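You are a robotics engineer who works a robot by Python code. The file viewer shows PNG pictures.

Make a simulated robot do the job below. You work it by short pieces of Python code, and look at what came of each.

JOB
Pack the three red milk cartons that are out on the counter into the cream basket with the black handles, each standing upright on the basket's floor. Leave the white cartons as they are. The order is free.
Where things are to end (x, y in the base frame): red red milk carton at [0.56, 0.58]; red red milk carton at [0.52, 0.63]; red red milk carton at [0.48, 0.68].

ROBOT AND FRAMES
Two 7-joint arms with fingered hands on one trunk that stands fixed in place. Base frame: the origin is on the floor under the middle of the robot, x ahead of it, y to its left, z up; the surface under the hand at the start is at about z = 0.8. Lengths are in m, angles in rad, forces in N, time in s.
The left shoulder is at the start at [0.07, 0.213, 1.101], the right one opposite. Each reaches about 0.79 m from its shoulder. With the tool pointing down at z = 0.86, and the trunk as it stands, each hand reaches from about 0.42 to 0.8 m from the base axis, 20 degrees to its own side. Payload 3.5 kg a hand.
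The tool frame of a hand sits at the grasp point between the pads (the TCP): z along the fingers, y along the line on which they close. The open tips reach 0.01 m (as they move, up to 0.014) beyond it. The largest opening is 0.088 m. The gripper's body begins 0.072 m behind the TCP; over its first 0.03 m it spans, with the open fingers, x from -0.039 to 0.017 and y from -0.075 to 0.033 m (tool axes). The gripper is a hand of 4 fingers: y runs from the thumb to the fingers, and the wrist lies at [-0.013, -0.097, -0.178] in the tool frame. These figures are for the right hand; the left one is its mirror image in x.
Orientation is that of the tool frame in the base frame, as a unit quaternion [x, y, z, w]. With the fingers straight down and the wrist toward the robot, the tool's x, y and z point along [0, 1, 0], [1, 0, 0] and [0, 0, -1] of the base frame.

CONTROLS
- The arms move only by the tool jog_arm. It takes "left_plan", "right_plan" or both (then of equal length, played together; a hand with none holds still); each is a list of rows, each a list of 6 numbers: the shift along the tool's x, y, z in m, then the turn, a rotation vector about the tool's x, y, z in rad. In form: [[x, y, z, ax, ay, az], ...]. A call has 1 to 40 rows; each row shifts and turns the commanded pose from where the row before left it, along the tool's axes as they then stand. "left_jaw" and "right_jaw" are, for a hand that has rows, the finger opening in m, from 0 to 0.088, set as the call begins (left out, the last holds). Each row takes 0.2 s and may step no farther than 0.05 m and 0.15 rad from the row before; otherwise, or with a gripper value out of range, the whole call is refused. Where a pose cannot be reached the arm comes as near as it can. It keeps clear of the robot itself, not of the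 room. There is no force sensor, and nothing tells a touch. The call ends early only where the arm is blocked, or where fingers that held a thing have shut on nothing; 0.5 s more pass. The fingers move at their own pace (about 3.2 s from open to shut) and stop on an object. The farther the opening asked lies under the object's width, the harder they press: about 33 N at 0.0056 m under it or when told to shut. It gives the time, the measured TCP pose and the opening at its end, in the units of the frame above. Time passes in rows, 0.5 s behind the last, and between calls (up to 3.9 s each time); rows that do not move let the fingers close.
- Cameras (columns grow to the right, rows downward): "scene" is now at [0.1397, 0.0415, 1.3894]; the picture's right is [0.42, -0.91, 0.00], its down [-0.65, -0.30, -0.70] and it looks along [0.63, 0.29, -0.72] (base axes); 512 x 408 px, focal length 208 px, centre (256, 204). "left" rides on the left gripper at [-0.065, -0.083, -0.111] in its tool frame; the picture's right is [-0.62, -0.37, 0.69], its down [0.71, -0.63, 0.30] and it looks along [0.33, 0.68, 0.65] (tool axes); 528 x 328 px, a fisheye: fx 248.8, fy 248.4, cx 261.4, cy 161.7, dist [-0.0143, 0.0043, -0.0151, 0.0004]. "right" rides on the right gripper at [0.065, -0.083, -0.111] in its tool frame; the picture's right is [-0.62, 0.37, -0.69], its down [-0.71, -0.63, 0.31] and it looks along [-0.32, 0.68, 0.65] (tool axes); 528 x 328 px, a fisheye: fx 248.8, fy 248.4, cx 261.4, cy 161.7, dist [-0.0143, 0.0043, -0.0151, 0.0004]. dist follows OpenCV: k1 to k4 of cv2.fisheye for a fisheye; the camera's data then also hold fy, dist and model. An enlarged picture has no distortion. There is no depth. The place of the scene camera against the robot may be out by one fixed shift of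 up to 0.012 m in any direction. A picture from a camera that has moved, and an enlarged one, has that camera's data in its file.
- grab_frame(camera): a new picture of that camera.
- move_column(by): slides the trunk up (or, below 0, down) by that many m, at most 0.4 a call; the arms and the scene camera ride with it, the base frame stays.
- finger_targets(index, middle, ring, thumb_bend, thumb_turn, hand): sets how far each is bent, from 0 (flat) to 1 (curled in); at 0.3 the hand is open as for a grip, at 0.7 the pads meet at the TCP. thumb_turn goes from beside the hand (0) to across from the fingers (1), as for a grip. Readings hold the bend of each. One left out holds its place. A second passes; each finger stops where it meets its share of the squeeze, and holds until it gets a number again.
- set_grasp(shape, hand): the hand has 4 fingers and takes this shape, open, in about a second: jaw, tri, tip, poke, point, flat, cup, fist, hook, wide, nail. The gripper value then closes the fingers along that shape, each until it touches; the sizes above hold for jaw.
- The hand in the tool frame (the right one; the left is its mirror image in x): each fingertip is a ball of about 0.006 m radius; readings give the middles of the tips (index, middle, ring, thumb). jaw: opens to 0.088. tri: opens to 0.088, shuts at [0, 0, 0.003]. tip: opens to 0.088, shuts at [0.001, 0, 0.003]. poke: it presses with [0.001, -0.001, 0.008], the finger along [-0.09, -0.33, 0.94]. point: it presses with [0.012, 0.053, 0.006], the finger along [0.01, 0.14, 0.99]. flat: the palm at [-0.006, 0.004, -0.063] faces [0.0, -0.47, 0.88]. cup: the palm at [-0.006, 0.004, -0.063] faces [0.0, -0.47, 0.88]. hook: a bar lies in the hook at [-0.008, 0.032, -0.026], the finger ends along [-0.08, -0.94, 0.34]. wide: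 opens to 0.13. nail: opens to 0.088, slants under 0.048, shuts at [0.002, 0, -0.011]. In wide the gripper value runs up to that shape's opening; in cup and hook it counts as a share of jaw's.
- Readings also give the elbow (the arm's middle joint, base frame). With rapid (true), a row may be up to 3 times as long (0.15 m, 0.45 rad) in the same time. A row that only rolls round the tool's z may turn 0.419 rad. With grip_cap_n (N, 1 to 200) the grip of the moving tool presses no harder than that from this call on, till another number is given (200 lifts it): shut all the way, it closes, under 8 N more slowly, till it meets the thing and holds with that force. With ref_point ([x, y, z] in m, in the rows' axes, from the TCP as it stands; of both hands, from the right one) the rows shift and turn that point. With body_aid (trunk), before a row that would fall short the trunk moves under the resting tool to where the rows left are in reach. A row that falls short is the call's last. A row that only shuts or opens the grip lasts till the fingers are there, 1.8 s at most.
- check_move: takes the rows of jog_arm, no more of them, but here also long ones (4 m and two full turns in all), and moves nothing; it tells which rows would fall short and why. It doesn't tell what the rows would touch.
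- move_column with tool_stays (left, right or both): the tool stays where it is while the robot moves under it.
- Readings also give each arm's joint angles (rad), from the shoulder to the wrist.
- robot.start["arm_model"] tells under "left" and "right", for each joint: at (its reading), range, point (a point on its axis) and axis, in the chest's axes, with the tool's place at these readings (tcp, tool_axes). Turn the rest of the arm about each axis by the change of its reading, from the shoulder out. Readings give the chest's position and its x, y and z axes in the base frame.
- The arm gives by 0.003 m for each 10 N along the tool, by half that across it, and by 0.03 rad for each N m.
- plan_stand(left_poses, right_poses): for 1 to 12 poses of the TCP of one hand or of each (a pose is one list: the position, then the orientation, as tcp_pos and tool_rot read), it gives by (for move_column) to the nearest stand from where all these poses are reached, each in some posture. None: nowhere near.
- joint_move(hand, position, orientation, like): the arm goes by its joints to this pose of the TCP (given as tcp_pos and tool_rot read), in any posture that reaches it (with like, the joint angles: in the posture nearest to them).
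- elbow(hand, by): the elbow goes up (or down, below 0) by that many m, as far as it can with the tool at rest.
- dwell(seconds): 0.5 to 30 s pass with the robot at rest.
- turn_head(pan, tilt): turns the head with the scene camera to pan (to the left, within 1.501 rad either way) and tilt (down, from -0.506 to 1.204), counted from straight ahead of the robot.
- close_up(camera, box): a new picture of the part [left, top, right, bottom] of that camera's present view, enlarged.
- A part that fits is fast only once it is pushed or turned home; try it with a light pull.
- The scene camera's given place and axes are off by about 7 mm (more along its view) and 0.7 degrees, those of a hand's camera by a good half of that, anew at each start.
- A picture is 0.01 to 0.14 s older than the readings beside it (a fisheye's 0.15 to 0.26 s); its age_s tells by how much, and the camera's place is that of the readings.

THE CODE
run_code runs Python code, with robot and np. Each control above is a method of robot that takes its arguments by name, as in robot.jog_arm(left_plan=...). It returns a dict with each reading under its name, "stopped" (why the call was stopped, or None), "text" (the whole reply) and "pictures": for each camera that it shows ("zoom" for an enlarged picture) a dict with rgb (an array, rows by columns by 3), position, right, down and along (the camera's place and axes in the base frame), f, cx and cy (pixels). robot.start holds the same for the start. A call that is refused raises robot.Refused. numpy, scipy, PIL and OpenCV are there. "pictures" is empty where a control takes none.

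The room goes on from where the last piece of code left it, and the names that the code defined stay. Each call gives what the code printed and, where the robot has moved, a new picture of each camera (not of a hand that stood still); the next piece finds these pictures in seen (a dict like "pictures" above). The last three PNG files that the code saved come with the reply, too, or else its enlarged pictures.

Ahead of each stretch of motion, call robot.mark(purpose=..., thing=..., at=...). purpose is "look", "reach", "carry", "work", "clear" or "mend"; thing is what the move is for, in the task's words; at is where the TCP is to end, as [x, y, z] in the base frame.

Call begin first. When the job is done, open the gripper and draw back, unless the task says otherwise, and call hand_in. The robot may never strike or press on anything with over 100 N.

Request:
begin()

```text
The code runs in /workdir/runs/start0.
clock: 0.0
left_tcp_pos: [0.3133, 0.4677, 1.1128]
left_tool_rot: [0.707, 0.707, -0.001, 0.0]
left_grip_width: 0.0875
left_shape: jaw
left_bend: [0.3, 0.3, 0.3, 0.3, 0.97]
left_fingertips: [[-0.0043, 0.0493, 0.0021], [0.0091, 0.0504, 0.0032], [0.0231, 0.0499, -0.0002], [0.0001, -0.0499, 0.0007]]
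left_joint angles: [2.964, 0.021, -1.41, 1.986, -1.073, -0.604, -0.531]
left_elbow: [0.1255, 0.2466, 1.3887]
right_tcp_pos: [0.5739, 0.0099, 1.1039]
right_tool_rot: [0.707, 0.707, -0.001, 0.0]
right_grip_width: 0.0875
right_shape: jaw
right_bend: [0.3, 0.3, 0.3, 0.3, 0.97]
right_fingertips: [[0.0047, 0.0499, 0.0019], [-0.0095, 0.0493, 0.0032], [-0.0236, 0.05, 0.0], [-0.0006, -0.0503, 0.0004]]
right_joint angles: [2.443, -0.061, 1.005, 1.215, 1.091, -0.407, -0.258]
right_elbow: [0.2694, -0.1701, 1.3145]
trunk travel left (down, up): [-0.664, 0.176]
chest position: [0.0028, 0.001, 1.1004]
chest axes: [[1.0, 0.0004, -0.0024], [-0.0004, 1.0, -0.0014], [0.0024, 0.0014, 1.0]]
head pan, tilt: [0.429, 0.798]
at 0 s; pictures: scene, right, left
```

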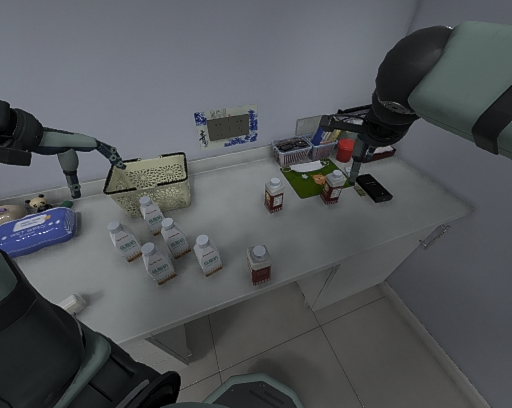

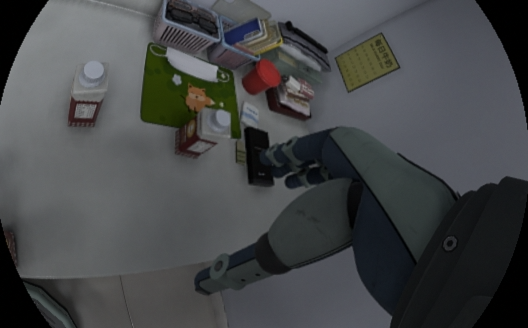

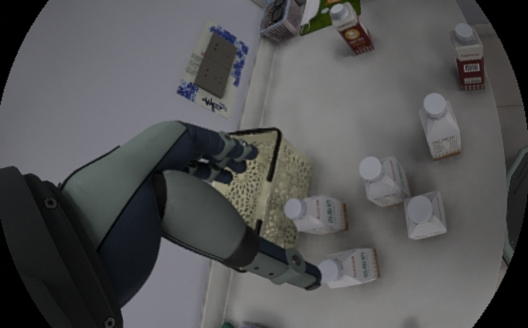

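```python
import numpy as np, cv2, json
from PIL import Image
s=robot.start
print(s.keys())
for k,v in s['pictures'].items():
    print(k,{a:(b if a!='rgb' else b.shape) for a,b in v.items()})
print(json.dumps(s['arm_model'],default=str))
def cu(cam,box,name):
    r=robot.close_up(camera=cam,box=box)
    p=r['pictures']['zoom']
    Image.fromarray(p['rgb']).save(name)
    print({a:(b if a!='rgb' else b.shape) for a,b in p.items()})
    return p
z1=cu('scene',[90,135,220,239],'z1.png')
z2=cu('scene',[250,150,370,246],'z2.png')
z3=cu('scene',[180,215,290,303],'z3.png')
```

```text
dict_keys(['stopped', 'text', 'clock', 'left_tcp_pos', 'left_tool_rot', 'left_grip_width', 'left_shape', 'left_bend', 'left_fingertips', 'left_joint angles', 'left_elbow', 'right_tcp_pos', 'right_tool_rot', 'right_grip_width', 'right_shape', 'right_bend', 'right_fingertips', 'right_joint angles', 'right_elbow', 'trunk travel left (down, up)', 'chest position', 'chest axes', 'head pan, tilt', 'pictures', 'arm_model'])
scene {'position': array([0.1397, 0.0415, 1.3894]), 'right': array([ 4.160e-01, -9.094e-01,  2.000e-04]), 'down': array([-0.652 , -0.2984, -0.697 ]), 'along': array([ 0.6339,  0.2898, -0.7171]), 'f': 208.5, 'cx': 256.0, 'cy': 204.0, 'age_s': 0.047, 'rgb': (408, 512, 3)}
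right {'position': array([0.4911, 0.0754, 1.2135]), 'right': array([ 0.3689, -0.6192,  0.6932]), 'down': array([-0.6297, -0.715 , -0.3036]), 'along': array([ 0.6836, -0.3246, -0.6537]), 'f': 248.8, 'cx': 261.4, 'cy': 161.7, 'fy': 248.4, 'dist': array([-0.0143,  0.0043, -0.0151,  0.0004]), 'model': 'fisheye', 'age_s': 0.215, 'rgb': (328, 528, 3)}
left {'position': array([0.2282, 0.4034, 1.2251]), 'right': array([-0.3706, -0.6203, -0.6913]), 'down': array([-0.6305,  0.7145, -0.3033]), 'along': array([ 0.6821,  0.3235, -0.6559]), 'f': 248.8, 'cx': 261.4, 'cy': 161.7, 'fy': 248.4, 'dist': array([-0.0143,  0.0043, -0.0151,  0.0004]), 'model': 'fisheye', 'age_s': 0.195, 'rgb': (328, 528, 3)}
{"left": {"at": [2.96339, 0.02025, -1.41058, 1.98531, -1.07268, -0.60388, -0.53006], "range": [[-1.15192, 2.96706], [-0.40143, 2.56563], [-2.56563, 2.56563], [0.03491, 2.51327], [-1.46608, 1.46608], [-2.00713, 2.00713], [-3.00197, 3.00197]], "point": [[0.0673, 0.1439, 0.0005], [0.0673, 0.2114, 0.0006], [0.0828, 0.213, 0.0878], [0.1234, 0.2455, 0.2898], [0.1454, 0.456, 0.2181], [0.2096, 0.4768, 0.1921], [0.2428, 0.4769, 0.1483]], "axis": [[0.0, -1.0, -0.0014], [-0.9846, -0.0002, 0.1749], [-0.1748, -0.0188, -0.9844], [-0.9725, 0.1593, 0.1697], [0.2219, 0.4148, 0.8825], [0.4029, -0.8631, 0.3044], [-0.6049, -0.0016, 0.7963]], "slides": [false, false, false, false, false, false, false], "tcp": [0.3071, 0.4646, 0.0147], "tool_axes": [[-0.0004, 1.0, 0.0017], [1.0, 0.0003, 0.0039], [0.0039, 0.0017, -1.0]]}, "right": {"at": [2.44276, -0.06196, 1.00479, 1.21492, 1.09118, -0.40596, -0.25918], "range": [[-1.15192, 2.96706], [-0.40143, 2.56563], [-2.56563, 2.56563], [0.03491, 2.51327], [-1.46608, 1.46608], [-2.00713, 2.00713], [-3.00197, 3.00197]], "point": [[0.0673, -0.1469, 0.0001], [0.0673, -0.2144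, 0.0], [0.124, -0.209, 0.0678], [0.2672, -0.1721, 0.2149], [0.4087, 0.0009, 0.2191], [0.4709, -0.0064, 0.1829], [0.5041, -0.0063, 0.1391]], "axis": [[0.0, -1.0, -0.0014], [0.7671, 0.0009, -0.6415], [0.6403, 0.0608, 0.7657], [-0.6688, 0.5346, 0.5167], [-0.4685, 0.2367, -0.8512], [-0.2036, -0.9664, -0.1567], [0.6048, 0.0017, -0.7964]], "slides": [false, false, false, false, false, false, false], "tcp": [0.5684, 0.0066, 0.0054], "tool_axes": [[-0.0005, 1.0, 0.0018], [1.0, 0.0005, 0.0037], [0.0037, 0.0018, -1.0]]}}
{'position': array([0.1397, 0.0415, 1.3894]), 'right': array([ 4.160e-01, -9.094e-01,  2.000e-04]), 'down': array([-0.652 , -0.2984, -0.697 ]), 'along': array([ 0.6339,  0.2898, -0.7171]), 'f': 817.9, 'cx': 652.2, 'cy': 270.7, 'age_s': 0.047, 'rgb': (408, 512, 3)}
{'position': array([0.1397, 0.0415, 1.3894]), 'right': array([ 4.160e-01, -9.094e-01,  2.000e-04]), 'down': array([-0.652 , -0.2984, -0.697 ]), 'along': array([ 0.6339,  0.2898, -0.7171]), 'f': 886.1, 'cx': 26.5, 'cy': 229.5, 'age_s': 0.047, 'rgb': (408, 512, 3)}
{'position': array([0.1397, 0.0415, 1.3894]), 'right': array([ 4.160e-01, -9.094e-01,  2.000e-04]), 'down': array([-0.652 , -0.2984, -0.697 ]), 'along': array([ 0.6339,  0.2898, -0.7171]), 'f': 966.7, 'cx': 353.4, 'cy': -51.0, 'age_s': 0.047, 'rgb': (408, 512, 3)}
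at 0 s; pictures: z1.png, z2.png, z3.png
```

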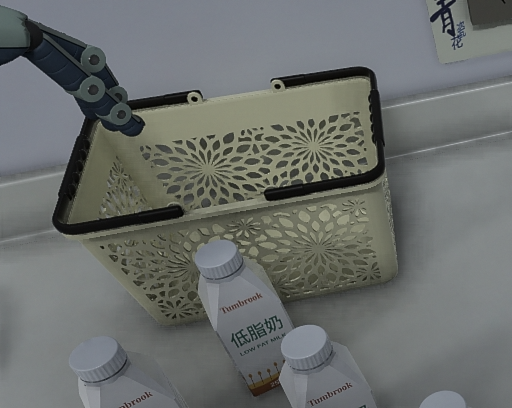

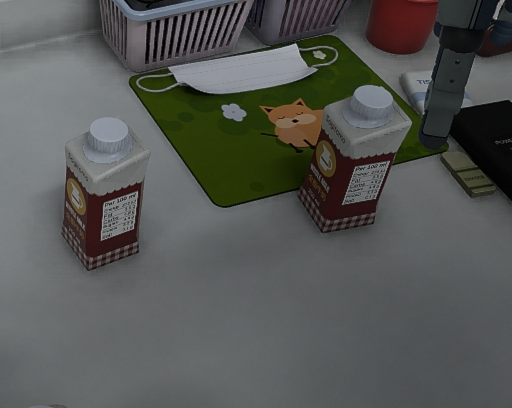

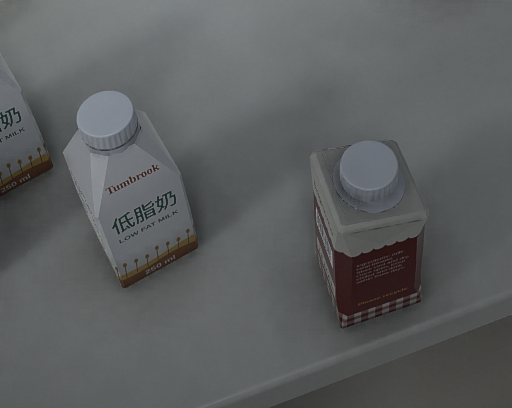

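```python
def cu(cam,box,name,sc=2):
    r=robot.close_up(camera=cam,box=box)
    p=r['pictures']['zoom']
    im=p['rgb'].astype(float)
    im=np.clip((im/255)**0.75*255*1.1,0,255).astype(np.uint8)
    Image.fromarray(im).resize((im.shape[1]*sc,im.shape[0]*sc),Image.BICUBIC).save(name)
    print(name,{a:(b if a!='rgb' else b.shape) for a,b in p.items()})
    return p
zA=cu('scene',[222,236,297,296],'zA.png')
zB=cu('scene',[236,166,311,226],'zB.png')
zC=cu('scene',[296,160,371,220],'zC.png')
```

```text
zA.png {'position': array([0.1397, 0.0415, 1.3894]), 'right': array([ 4.160e-01, -9.094e-01,  2.000e-04]), 'down': array([-0.652 , -0.2984, -0.697 ]), 'along': array([ 0.6339,  0.2898, -0.7171]), 'f': 1417.8, 'cx': 232.2, 'cy': -217.6, 'age_s': 0.047, 'rgb': (408, 512, 3)}
zB.png {'position': array([0.1397, 0.0415, 1.3894]), 'right': array([ 4.160e-01, -9.094e-01,  2.000e-04]), 'down': array([-0.652 , -0.2984, -0.697 ]), 'along': array([ 0.6339,  0.2898, -0.7171]), 'f': 1417.8, 'cx': 137.0, 'cy': 258.4, 'age_s': 0.047, 'rgb': (408, 512, 3)}
zC.png {'position': array([0.1397, 0.0415, 1.3894]), 'right': array([ 4.160e-01, -9.094e-01,  2.000e-04]), 'down': array([-0.652 , -0.2984, -0.697 ]), 'along': array([ 0.6339,  0.2898, -0.7171]), 'f': 1417.8, 'cx': -271.0, 'cy': 299.2, 'age_s': 0.047, 'rgb': (408, 512, 3)}
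at 0 s; pictures: zA.png, zB.png, zC.png
```

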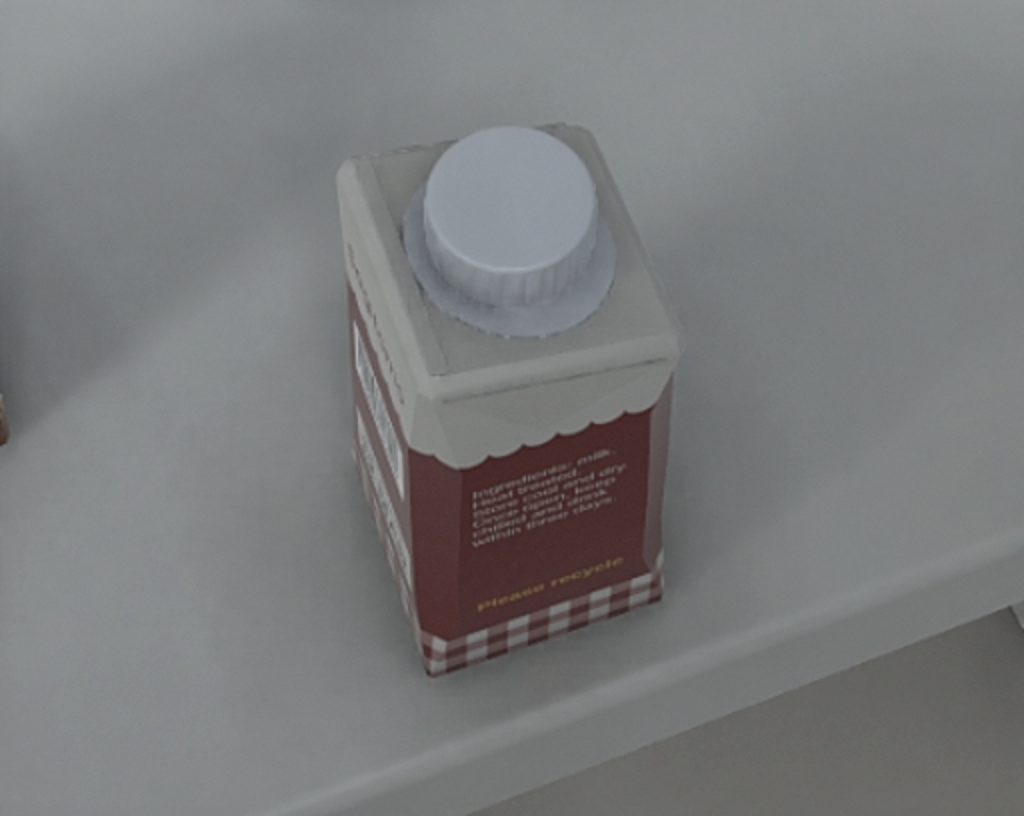

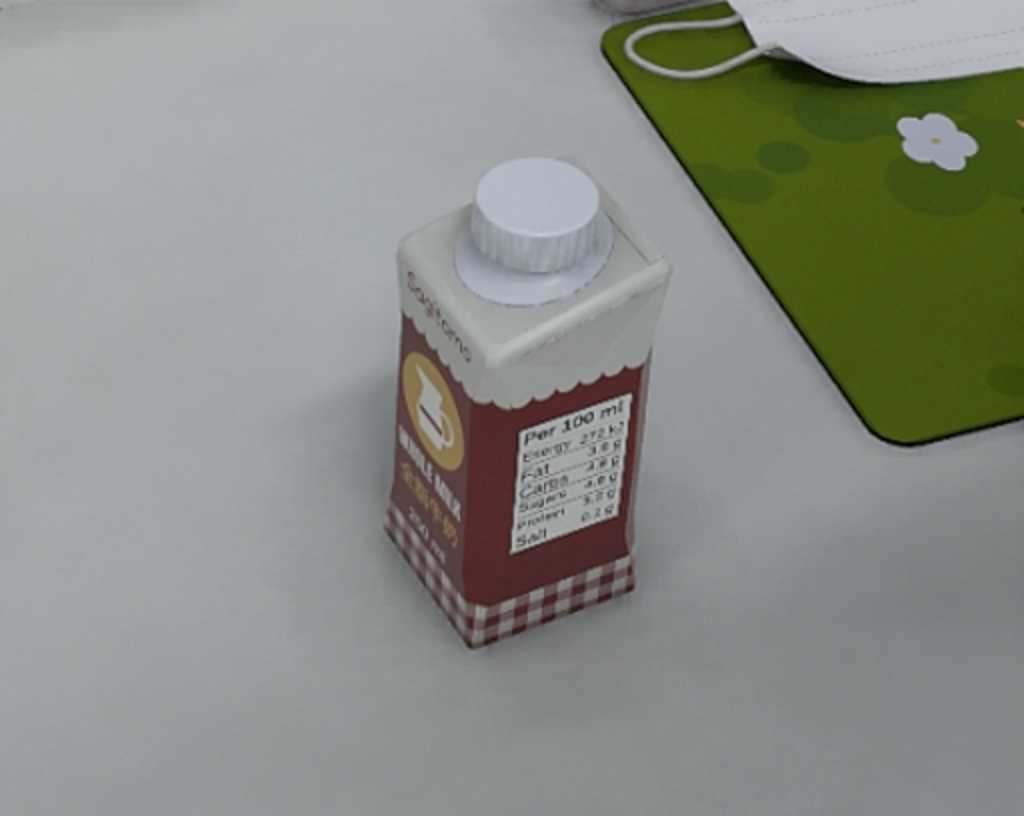

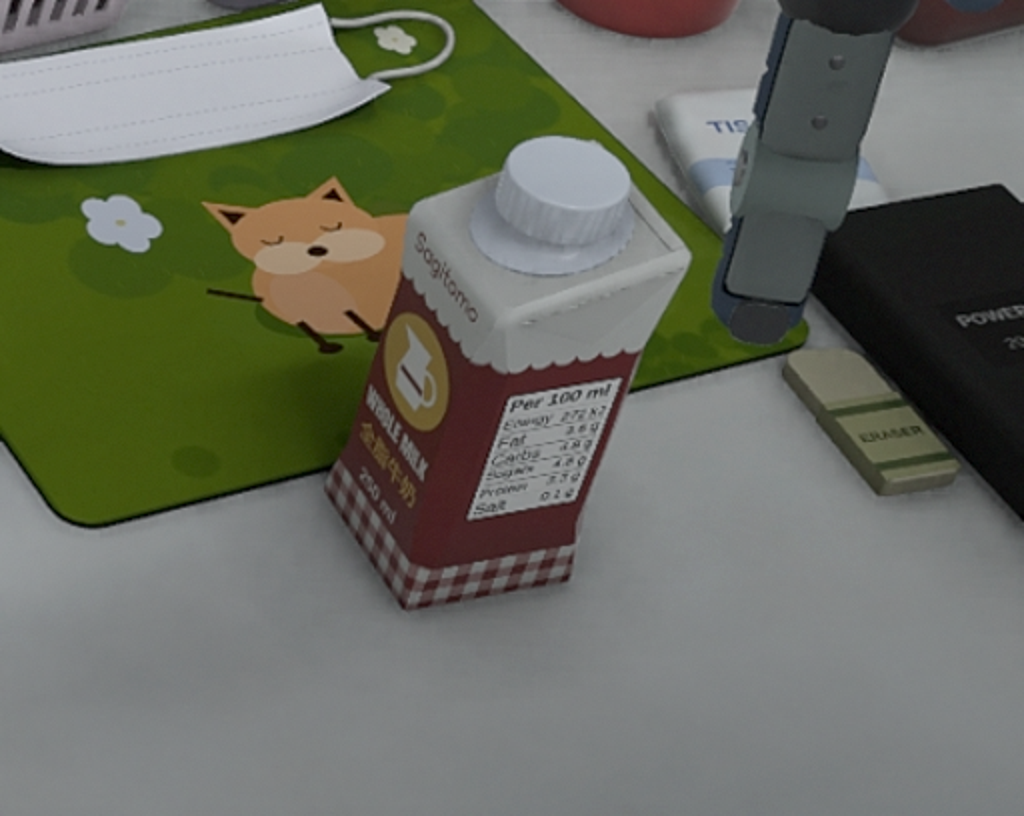

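```python
rB=cu('right',[30,50,160,140],'rB.png')
rC=cu('right',[145,90,265,170],'rC.png')
lA=cu('left',[410,10,528,100],'lA.png')
```

```text
rB.png {'position': array([0.4911, 0.0754, 1.2135]), 'right': array([ 0.3689, -0.6192,  0.6932]), 'down': array([-0.6297, -0.715 , -0.3036]), 'along': array([ 0.6836, -0.3246, -0.6537]), 'f': 439.4, 'cx': 718.6, 'cy': 458.1, 'age_s': 0.215, 'rgb': (528, 528, 3)}
rC.png {'position': array([0.4911, 0.0754, 1.2135]), 'right': array([ 0.3689, -0.6192,  0.6932]), 'down': array([-0.6297, -0.715 , -0.3036]), 'along': array([ 0.6836, -0.3246, -0.6537]), 'f': 978.9, 'cx': 513.0, 'cy': 404.3, 'age_s': 0.215, 'rgb': (528, 528, 3)}
lA.png {'position': array([0.2282, 0.4034, 1.2251]), 'right': array([-0.3706, -0.6203, -0.6913]), 'down': array([-0.6305,  0.7145, -0.3033]), 'along': array([ 0.6821,  0.3235, -0.6559]), 'f': 285.1, 'cx': -83.6, 'cy': 611.2, 'age_s': 0.195, 'rgb': (528, 528, 3)}
at 0 s; pictures: rB.png, rC.png, lA.png
```

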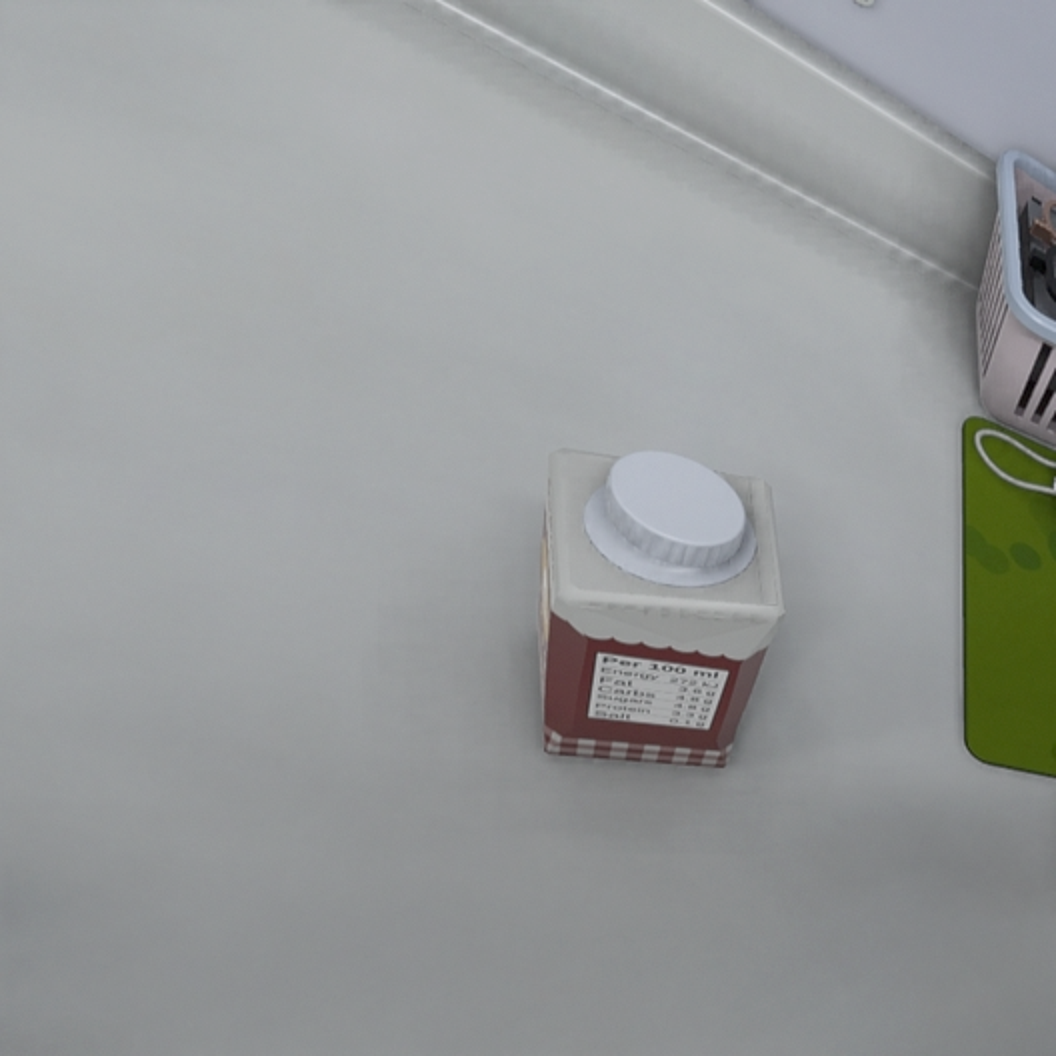

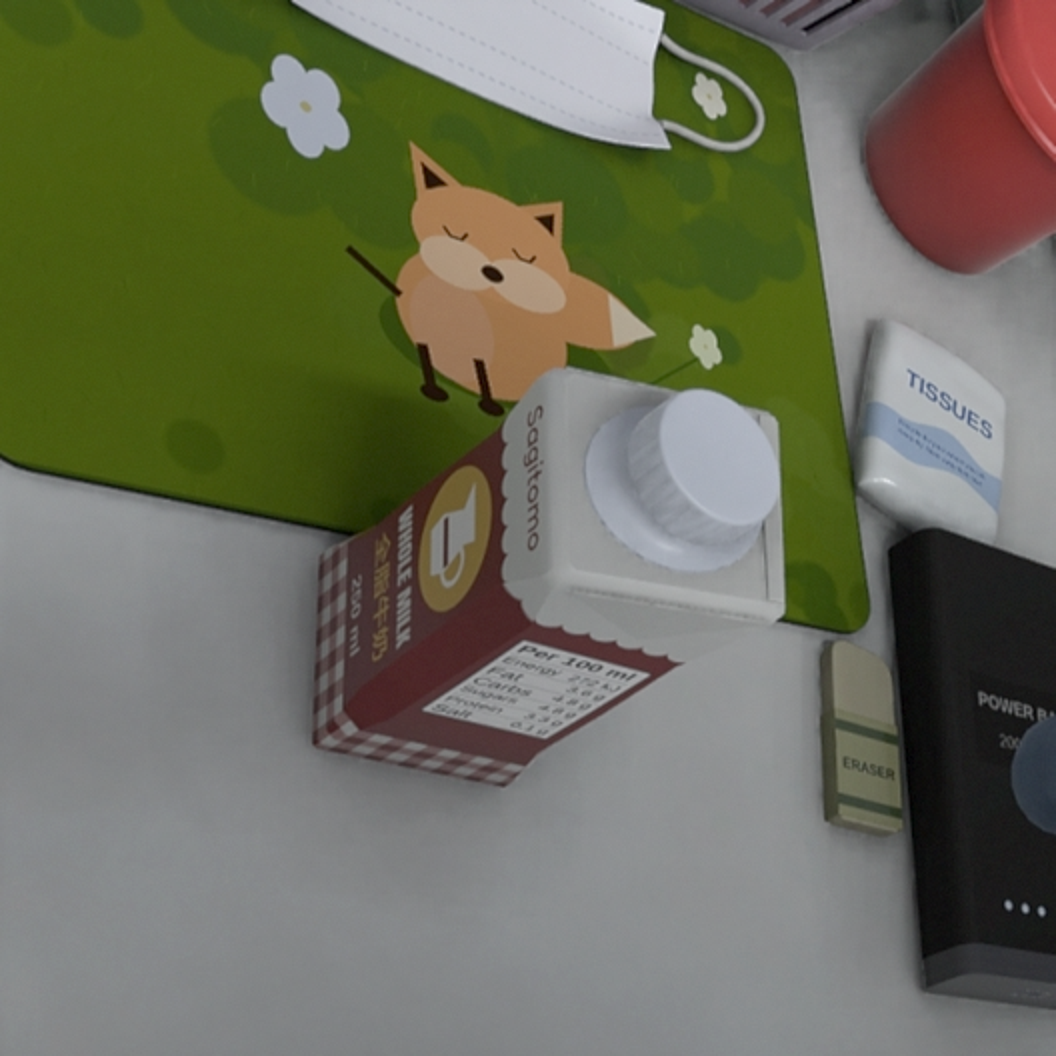

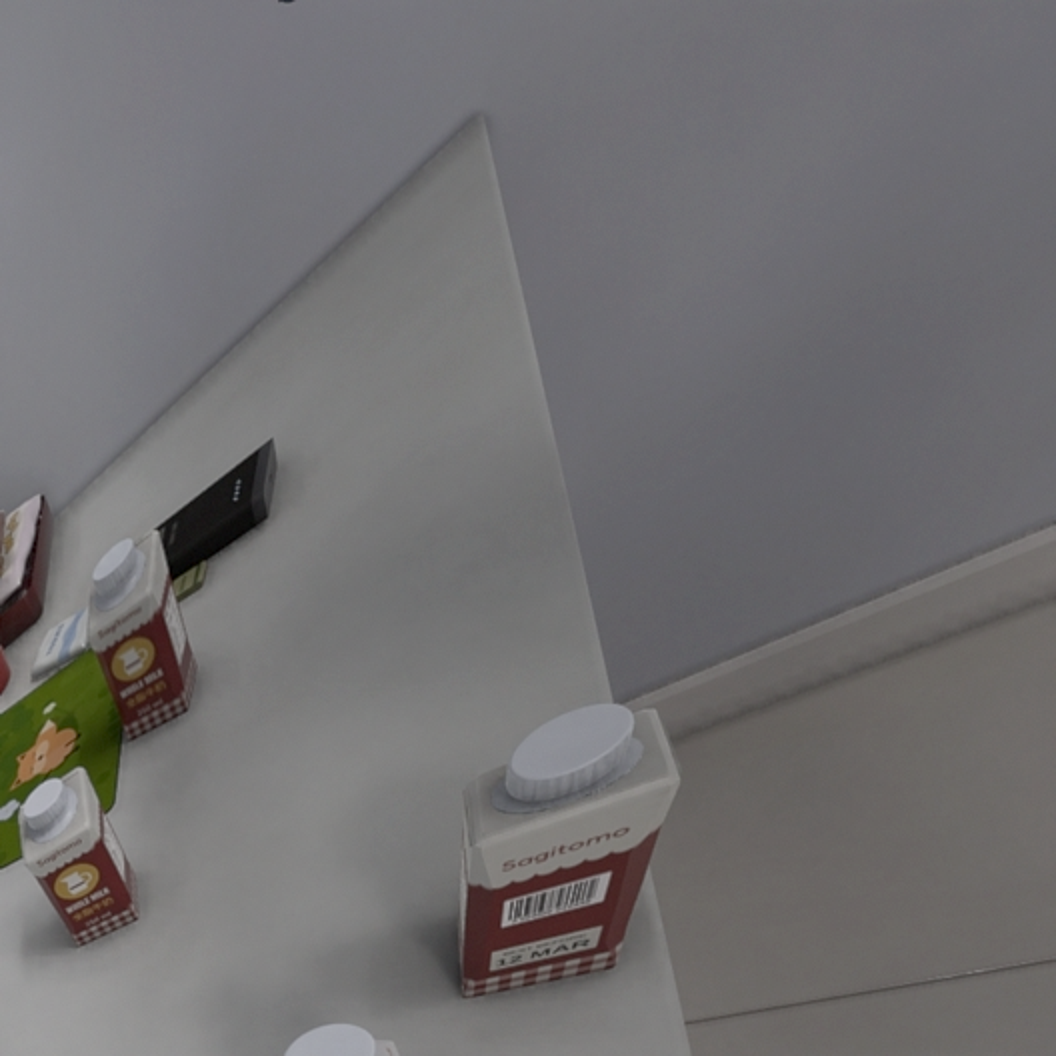

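```python
def ray(p,u,v,sc=2):
    u=(u+0.5)/sc-0.5; v=(v+0.5)/sc-0.5
    if p.get('model')=='fisheye':
        K=np.array([[p['f'],0,p['cx']],[0,p['fy'],p['cy']],[0,0,1]])
        x,y=cv2.fisheye.undistortPoints(np.array([[[u,v]]],float),K,np.array(p['dist']))[0,0]
    else:
        x=(u-p['cx'])/p['f']; y=(v-p['cy'])/p['f']
    d=p['along']+x*p['right']+y*p['down']
    return np.array(p['position']),d/np.linalg.norm(d)
def tri(*rs):
    A=np.zeros((3,3));b=np.zeros(3)
    for o,d in rs:
        M=np.eye(3)-np.outer(d,d);A+=M;b+=M@o
    x=np.linalg.solve(A,b)
    return x.round(4),[round(float(np.linalg.norm(np.cross(x-o,d))),4) for o,d in rs]
def onz(r,z):
    o,d=r; return (o+d*(z-o[2])/d[2]).round(4)
print('capA',tri(ray(zA,511,198),ray(lA,572,743)))
print('capB',tri(ray(zB,537,196),ray(rB,677,497),ray(lA,43,799)))
print('capC',tri(ray(zC,567,173),ray(rC,719,457),ray(lA,114,558)))
print('B bottom corner',tri(ray(zB,472,648),ray(rB,546,753),ray(lA,138,920)))
print('B bottom corner2',tri(ray(zB,634,589),ray(rB,725,767)))
print('B bottom corner3',tri(ray(zB,385,530),ray(lA,79,946)))
print('C bottom corner',tri(ray(zC,406,610),ray(rC,314,746),ray(lA,188,710)))
print('C bottom corner2',tri(ray(zC,569,580),ray(rC,507,786)))
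print('C bottom corner3',tri(ray(zC,325,487),ray(rC,321,553),ray(lA,129,741)))
print('A bottom',tri(ray(zA,430,677),ray(lA,614,967)))
print('flower',tri(ray(zC,121,223),ray(rC,305,105)))
print('nose',tri(ray(zC,318,251),ray(rC,492,273)))
zK=cu('scene',[100,143,196,220],'zK.png')
lK=cu('left',[190,110,340,260],'lK.png')
zW=cu('scene',[100,185,230,289],'zW.png')
```

```text
capA (array([0.4005, 0.1521, 0.9251]), [0.0024, 0.0024])
capB (array([0.6637, 0.2144, 0.9338]), [0.0068, 0.0044, 0.0031])
capC (array([0.7912, 0.0314, 0.9342]), [0.0092, 0.0074, 0.002])
B bottom corner (array([0.629 , 0.2114, 0.8039]), [0.0059, 0.0038, 0.0028])
B bottom corner2 (array([0.6542, 0.1722, 0.8263]), [0.0027, 0.0027])
B bottom corner3 (array([0.6698, 0.249 , 0.7973]), [0.0015, 0.0015])
C bottom corner (array([0.757 , 0.0356, 0.8044]), [0.0088, 0.0069, 0.0023])
C bottom corner2 (array([ 0.7708, -0.0026,  0.8247]), [0.0073, 0.0073])
C bottom corner3 (array([0.7962, 0.0674, 0.8058]), [0.0086, 0.0066, 0.0023])
A bottom (array([0.3644, 0.1527, 0.7911]), [0.0007, 0.0007])
flower (array([0.8292, 0.1428, 0.8633]), [0.0029, 0.0029])
nose (array([0.8425, 0.089 , 0.8606]), [0.0051, 0.0051])
zK.png {'position': array([0.1397, 0.0415, 1.3894]), 'right': array([ 4.160e-01, -9.094e-01,  2.000e-04]), 'down': array([-0.652 , -0.2984, -0.697 ]), 'along': array([ 0.6339,  0.2898, -0.7171]), 'f': 1104.7, 'cx': 828.3, 'cy': 323.2, 'age_s': 0.047, 'rgb': (408, 512, 3)}
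lK.png {'position': array([0.2282, 0.4034, 1.2251]), 'right': array([-0.3706, -0.6203, -0.6913]), 'down': array([-0.6305,  0.7145, -0.3033]), 'along': array([ 0.6821,  0.3235, -0.6559]), 'f': 798.5, 'cx': 250.2, 'cy': 177.6, 'age_s': 0.195, 'rgb': (528, 528, 3)}
zW.png {'position': array([0.1397, 0.0415, 1.3894]), 'right': array([ 4.160e-01, -9.094e-01,  2.000e-04]), 'down': array([-0.652 , -0.2984, -0.697 ]), 'along': array([ 0.6339,  0.2898, -0.7171]), 'f': 817.9, 'cx': 613.0, 'cy': 74.5, 'age_s': 0.047, 'rgb': (408, 512, 3)}
at 0 s; pictures: zK.png, lK.png, zW.png
```

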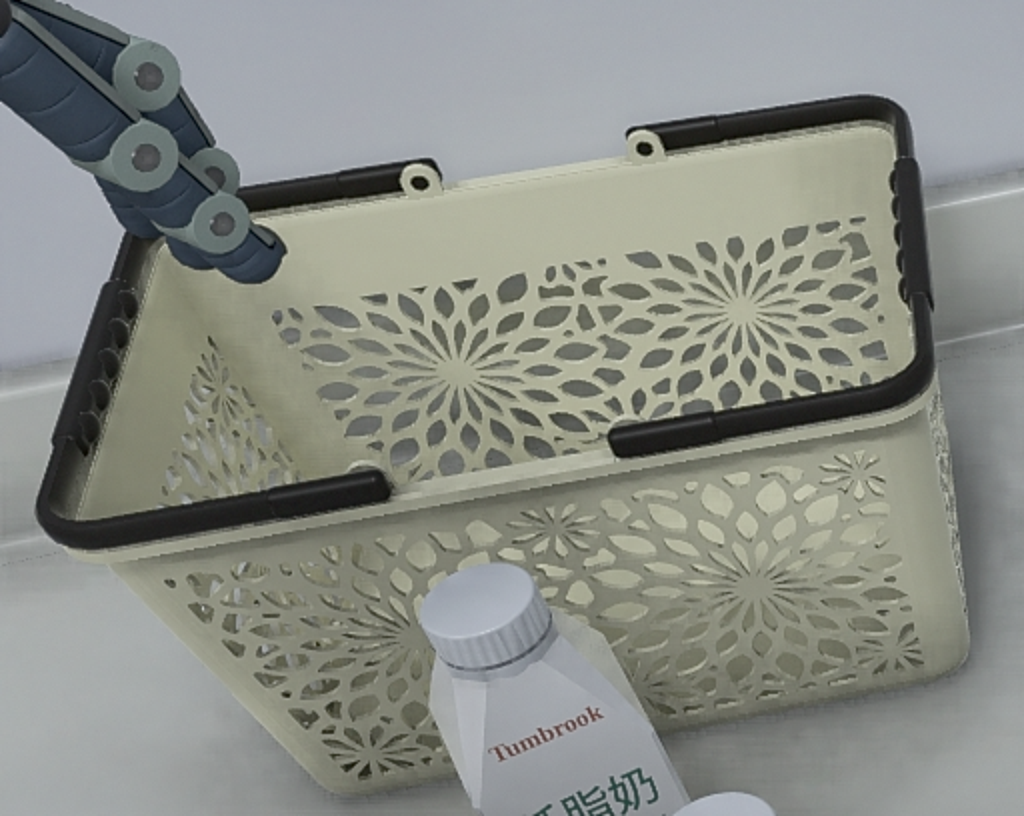

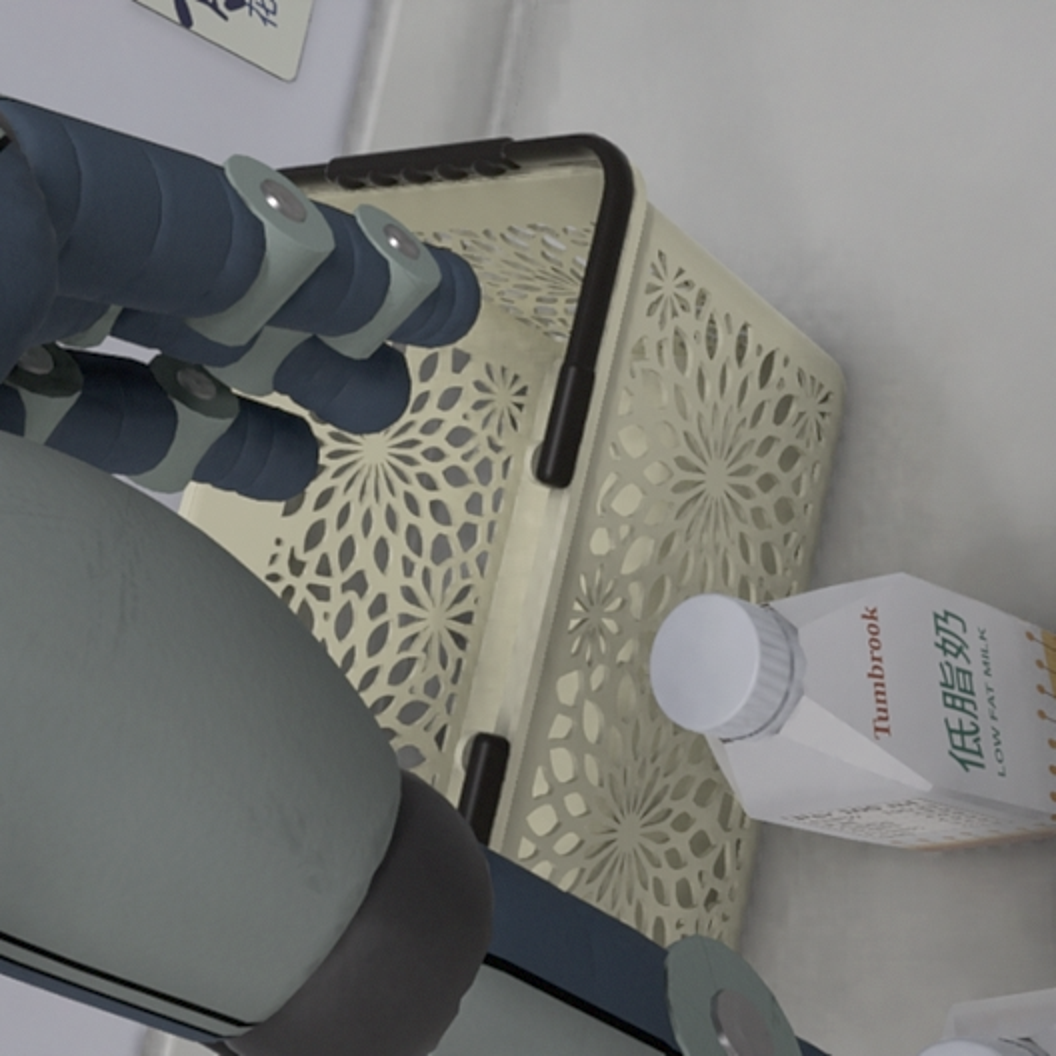

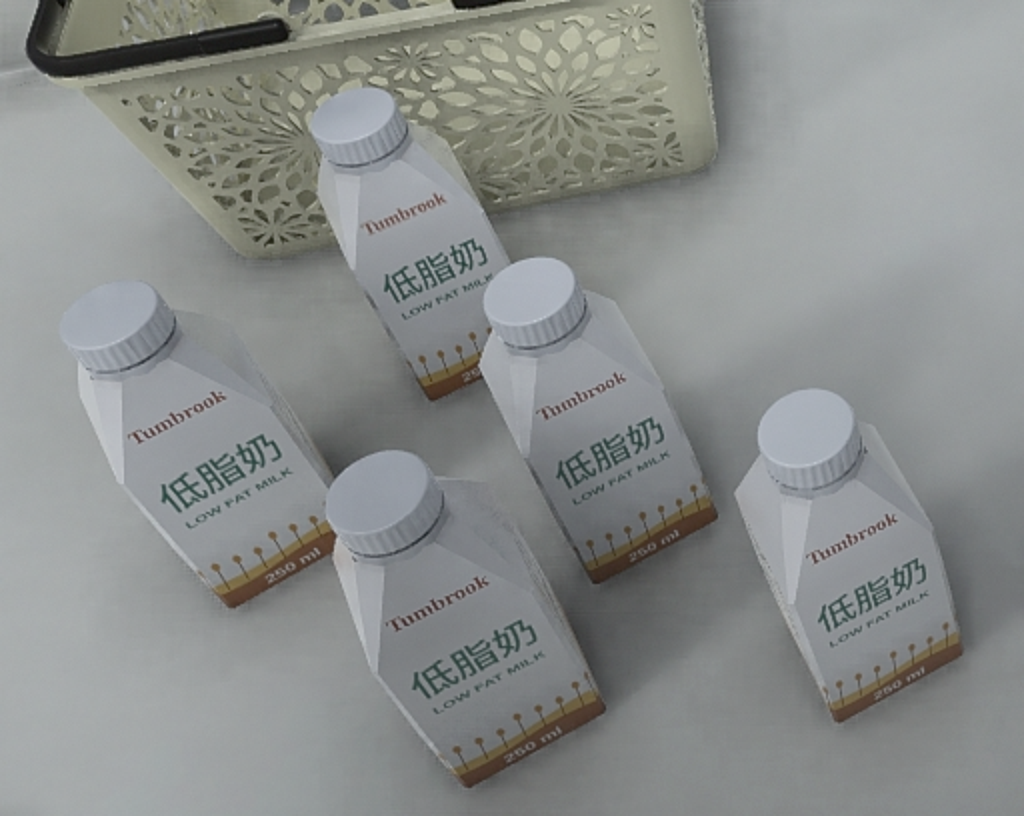

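```python
lW=cu('left',[275,85,480,290],'lW.png')
lM=cu('left',[250,0,390,80],'lM.png')
rL=cu('right',[0,130,150,300],'rL.png')
```

```text
lW.png {'position': array([0.2282, 0.4034, 1.2251]), 'right': array([-0.3706, -0.6203, -0.6913]), 'down': array([-0.6305,  0.7145, -0.3033]), 'along': array([ 0.6821,  0.3235, -0.6559]), 'f': 363.5, 'cx': -20.0, 'cy': 187.2, 'age_s': 0.195, 'rgb': (528, 528, 3)}
lM.png {'position': array([0.2282, 0.4034, 1.2251]), 'right': array([-0.3706, -0.6203, -0.6913]), 'down': array([-0.6305,  0.7145, -0.3033]), 'along': array([ 0.6821,  0.3235, -0.6559]), 'f': 702.5, 'cx': 37.9, 'cy': 692.6, 'age_s': 0.195, 'rgb': (528, 528, 3)}
rL.png {'position': array([0.4911, 0.0754, 1.2135]), 'right': array([ 0.3689, -0.6192,  0.6932]), 'down': array([-0.6297, -0.715 , -0.3036]), 'along': array([ 0.6836, -0.3246, -0.6537]), 'f': 221.8, 'cx': 475.4, 'cy': 52.2, 'age_s': 0.215, 'rgb': (528, 528, 3)}
at 0 s; pictures: lW.png, lM.png, rL.png
```

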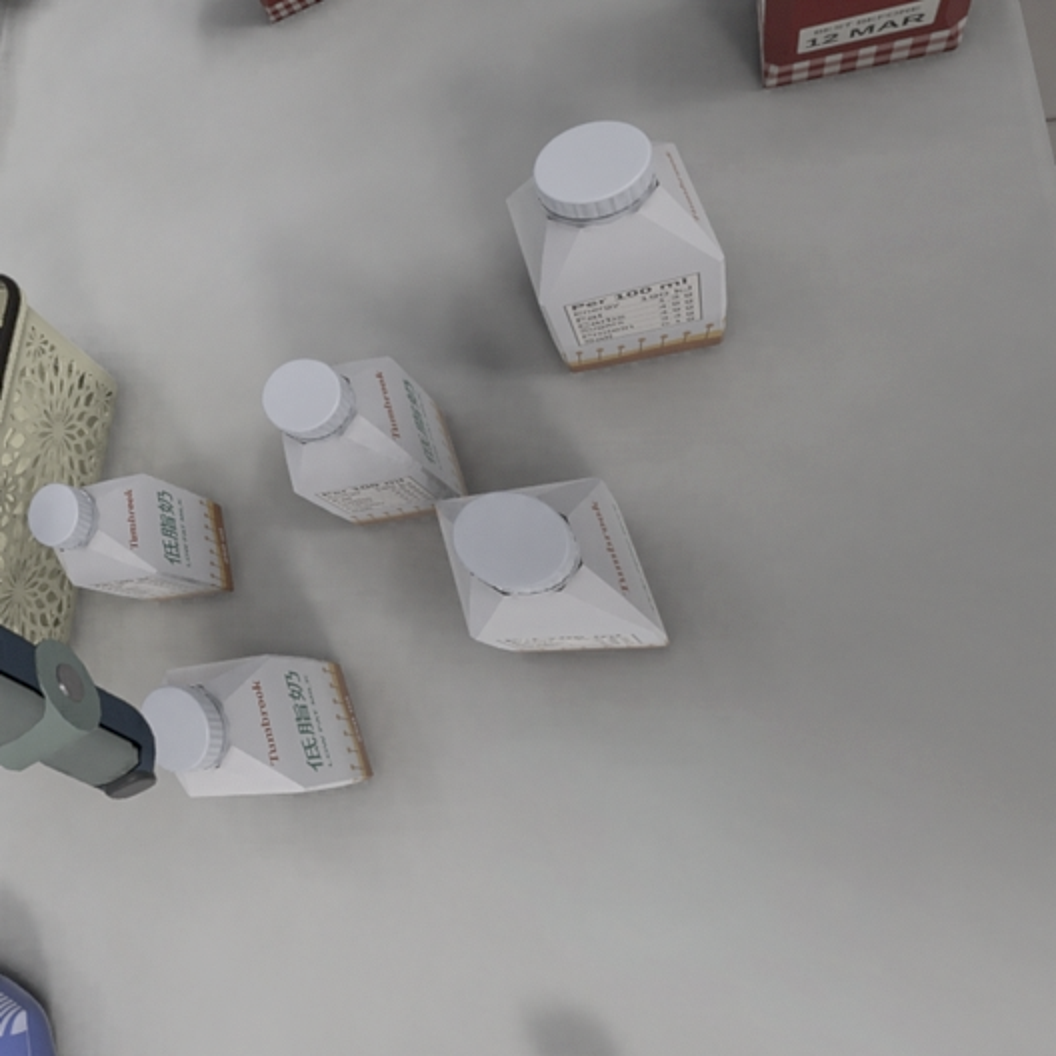

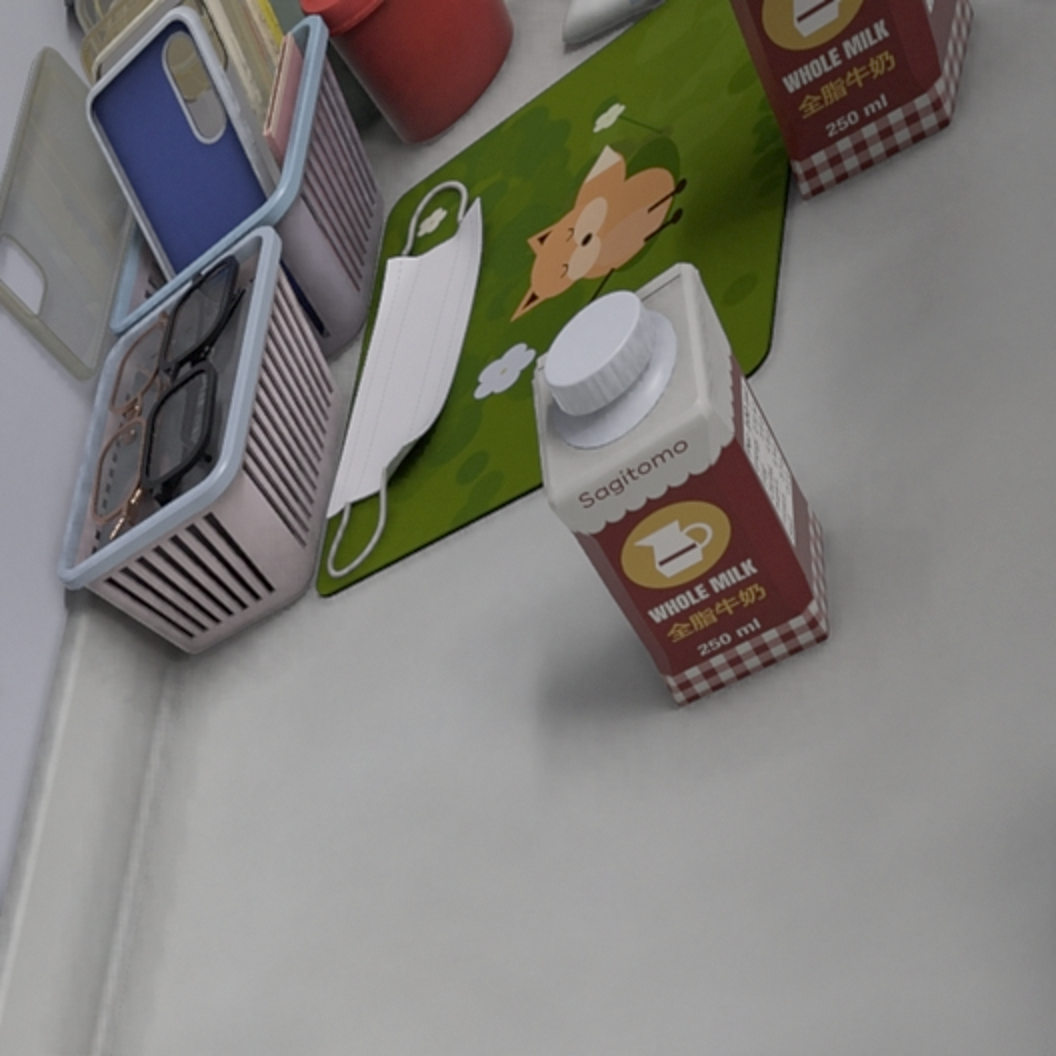

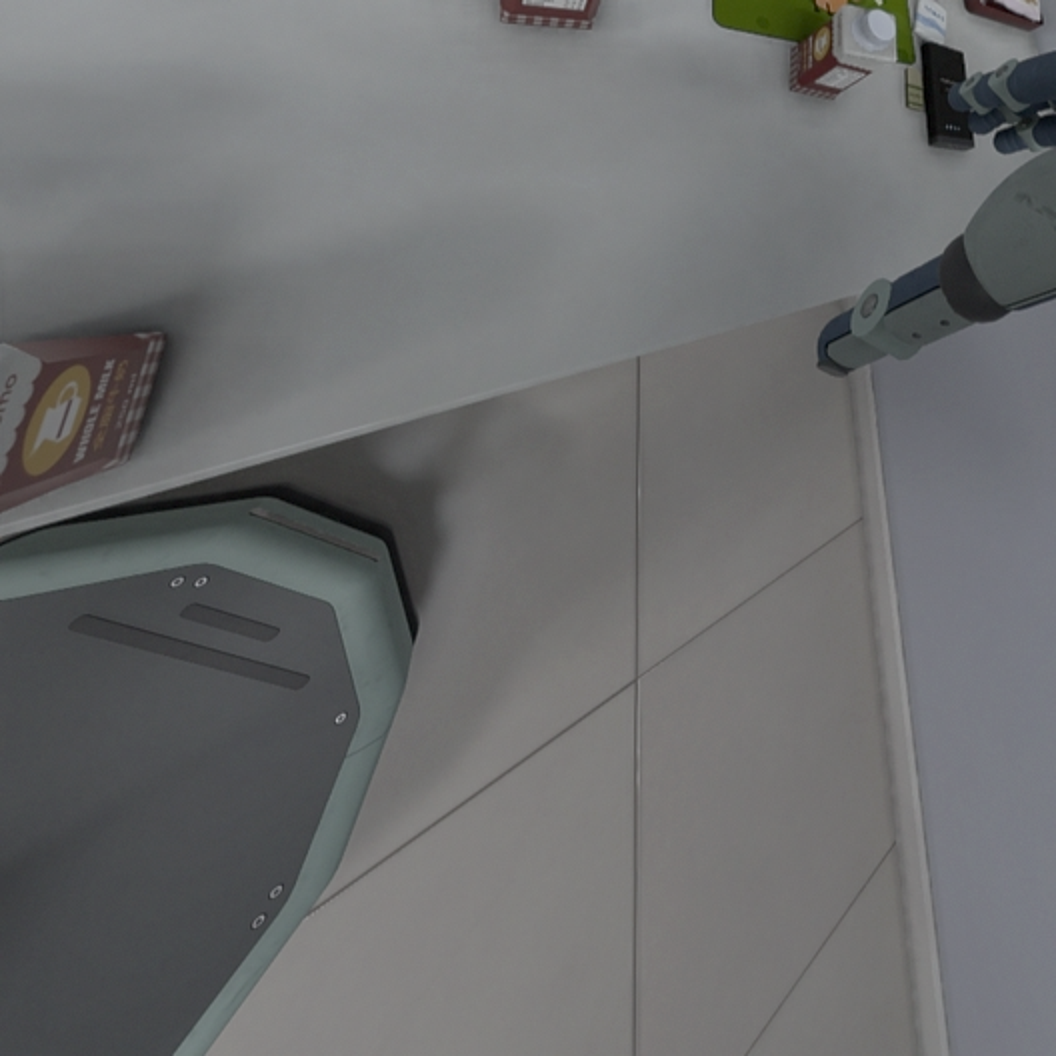

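```python
from scipy.optimize import least_squares
from scipy.spatial.transform import Rotation as Rot
for p in (z1,z2,z3,zA,zB,zC,zK,zW): p['cam']='scene'
for p in (rB,rC,rL): p['cam']='right'
for p in (lA,lK,lW,lM): p['cam']='left'
obs={
'capA':[(zA,511,198),(lA,572,743)],
'capB':[(zB,537,196),(rB,677,497),(lM,593,339)],
'capC':[(zC,567,173),(rC,719,457),(lA,114,558)],
'tB1':[(zB,472,648),(rB,546,753),(lM,828,637)],
'tB2':[(zB,634,589),(rB,725,767)],
'tB3':[(zB,385,530),(lM,680,707)],
'tC1':[(zC,406,610),(rC,314,746),(lM,948,123)],
'tC2':[(zC,569,580),(rC,507,786)],
'tC3':[(zC,325,487),(rC,321,553),(lM,805,198)],
'tA1':[(zA,430,677),(lW,958,47)],
'tA2':[(zA,662,598),(rL,126,461)],
'tA3':[(lW,766,87)],
'tA4':[(rL,165,335)],
'mflower':[(zC,121,223),(rC,305,105),(lM,504,370)],
'mnose':[(zC,318,251),(rC,492,273),(lM,587,240)],
'mflower2':[(zC,396,39),(rC,708,96),(lM,432,221)],
'mear':[(zC,203,202),(rC,411,141),(lM,512,320)],
'hR':[(zK,612,441),(lK,553,485)],
'hL':[(zK,389,486),(lK,492,737)],
'nfR':[(zK,755,587),(lK,716,478)],
'nfM':[(zK,553,529),(lK,594,613)],
'nfUR':[(zK,856,473),(lK,667,289)],
'nfLR':[(zK,897,652),(lK,813,405)],
'ffR':[(zK,741,311),(lK,376,452)],
'w1':[(zK,478,601),(lK,703,662)],
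'w2':[(zW,112,315),(lW,175,728)],
'w3':[(zW,529,291),(lW,302,397)],
'w4':[(zW,379,492),(lW,512,541)],
'w5':[(zW,806,429),(lW,593,163)],
'tw1':[(zW,431,401),(lW,233,590)],
'tw2':[(zW,230,608),(lW,372,775)],
'tw5':[(zW,838,724),(lW,722,342)],
'tw4':[(zW,469,789),(lW,667,645)],
}
cams=['scene','left','right']
corr={c:np.zeros(6) for c in cams}
def camRt(p,cr=None):
    cr=corr[p['cam']] if cr is None else cr
    R=np.array([p['right'],p['down'],p['along']]).T
    return R@Rot.from_rotvec(cr[3:]).as_matrix(), np.array(p['position'])+R@cr[:3]
def camray(p,u,v,sc=2):
    u=(u+0.5)/sc-0.5; v=(v+0.5)/sc-0.5
    if p.get('model')=='fisheye':
        K=np.array([[p['f'],0,p['cx']],[0,p['fy'],p['cy']],[0,0,1]])
        x,y=cv2.fisheye.undistortPoints(np.array([[[u,v]]],float),K,np.array(p['dist']))[0,0]
    else:
        x=(u-p['cx'])/p['f']; y=(v-p['cy'])/p['f']
    d=np.array([x,y,1.]);return d/np.linalg.norm(d)
def ray(p,u,v,sc=2,cr=None):
    R,t=camRt(p,cr); return t,R@camray(p,u,v,sc)
def BA(obs):
    names=list(obs)
    X0=[]
    for n in names:
        rs=[ray(*o) for o in obs[n]]
        X0.append(tri(*rs)[0] if len(rs)>1 else onz(rs[0],0.8))
    x0=np.r_[np.concatenate([corr[c] for c in cams]),0.8,0.93,0.93,np.ravel(X0)]
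    pre={n:[camray(*o) for o in obs[n]] for n in names}
    def res(x):
        r=[]
        cs={c:x[6*i:6*i+6] for i,c in enumerate(cams)}
        for c in cams:
            st,sr=(0.007,0.008) if c=='scene' else (0.003,0.006)
            r+=list(cs[c][:3]/st)+list(cs[c][3:]/sr)
        zt,zc,zw=x[18:21]
        r.append((zt-0.8)/0.01)
        X=x[21:].reshape(-1,3)
        cache={}
        for n,P in zip(names,X):
            for o,d in zip(obs[n],pre[n]):
                if id(o[0]) not in cache: cache[id(o[0])]=camRt(o[0],cs[o[0]['cam']])
                R,t=cache[id(o[0])]
                q=R.T@(P-t);q/=np.linalg.norm(q)
                r+=list((q-d)/0.0012)
            if n[0]=='t': r.append((P[2]-zt)/0.0007)
            if n[0]=='m': r.append((P[2]-zt-0.003)/0.001)
            if n.startswith('cap'): r.append((P[2]-zc)/0.0005)
            if n[0]=='w': r.append((P[2]-zw)/0.0005)
        return np.array(r)
    sol=least_squares(res,x0,x_scale=0.01)
    x=sol.x
    print('cost',sol.cost,len(sol.fun),len(x))
    for i,c in enumerate(cams):
        corr[c]=x[6*i:6*i+6];print(c,corr[c].round(4))
    print('zt,zc,zw',x[18:21])
    return dict(zip(names,x[21:].reshape(-1,3))),x[18:21]
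PT,zs=BA(obs)
for n in PT: print(n,PT[n].round(4), tri(*[ray(*o) for o in obs[n]])[1] if len(obs[n])>1 else '')
```

```text
cost 12.385220786634868 264 120
scene [-0.0059  0.0082  0.0134  0.004  -0.0008  0.0063]
left [-0.0003  0.001  -0.0003 -0.0049  0.0023 -0.0008]
right [ 0.0035  0.0002 -0.0008  0.001   0.0016 -0.0007]
zt,zc,zw [0.79764183 0.92821276 0.93477569]
capA [0.3948 0.157  0.9281] [0.0003, 0.0003]
capB [0.665  0.2169 0.9282] [0.0002, 0.0001, 0.0001]
capC [0.7932 0.033  0.9283] [0.0001, 0.0001, 0.0002]
tB1 [0.6298 0.2137 0.7978] [0.0002, 0.0003, 0.0001]
tB2 [0.6692 0.1809 0.7976] [0.0002, 0.0002]
tB3 [0.6625 0.2533 0.7976] [0.0004, 0.0004]
tC1 [0.7591 0.0375 0.7977] [0.0003, 0.0005, 0.0007]
tC2 [ 0.7905 -0.0031  0.7976] [0.0003, 0.0003]
tC3 [0.7995 0.0691 0.7979] [0.0002, 0.0001, 0.0]
tA1 [0.3594 0.1578 0.7979] [0.0002, 0.0002]
tA2 [0.3949 0.1213 0.7975] [0.0002, 0.0002]
tA3 [0.3972 0.1925 0.7976] 
tA4 [0.4314 0.1554 0.7976] 
mflower [0.8952 0.1569 0.8004] [0.0001, 0.0002, 0.0]
mnose [0.9065 0.0954 0.8002] [0.0002, 0.0001, 0.0002]
mflower2 [1.0345 0.0965 0.8005] [0.0004, 0.0004, 0.0]
mear [0.9165 0.1351 0.8004] [0.0002, 0.0002, 0.0004]
hR [0.4764 0.5511 0.9398] [0.0005, 0.0005]
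hL [0.437  0.6021 0.9369] [0.0005, 0.0005]
nfR [0.4975 0.5423 0.8642] [0.0002, 0.0002]
nfM [0.4623 0.5754 0.9082] [0.0005, 0.0005]
nfUR [0.5227 0.5066 0.9069] [0.0002, 0.0002]
nfLR [0.524  0.5186 0.8186] [0.0003, 0.0003]
ffR [0.6101 0.6427 0.8691] [0.0004, 0.0004]
w1 [0.4115 0.5427 0.9348] [0.0003, 0.0003]
w2 [0.3026 0.5448 0.9347] [0.0003, 0.0003]
w3 [0.3694 0.4203 0.9348] [0.0003, 0.0003]
w4 [0.286  0.408  0.9348] [0.0004, 0.0004]
w5 [0.3613 0.2993 0.9348] [0.0, 0.0]
tw1 [0.3765 0.5331 0.7977] [0.0003, 0.0003]
tw2 [0.2691 0.5331 0.7978] [0.0005, 0.0005]
tw5 [0.3266 0.2922 0.7976] [0.0003, 0.0003]
tw4 [0.2517 0.3998 0.7974] [0.0002, 0.0002]
at 0 s; pictures: none, as the robot has not moved
```

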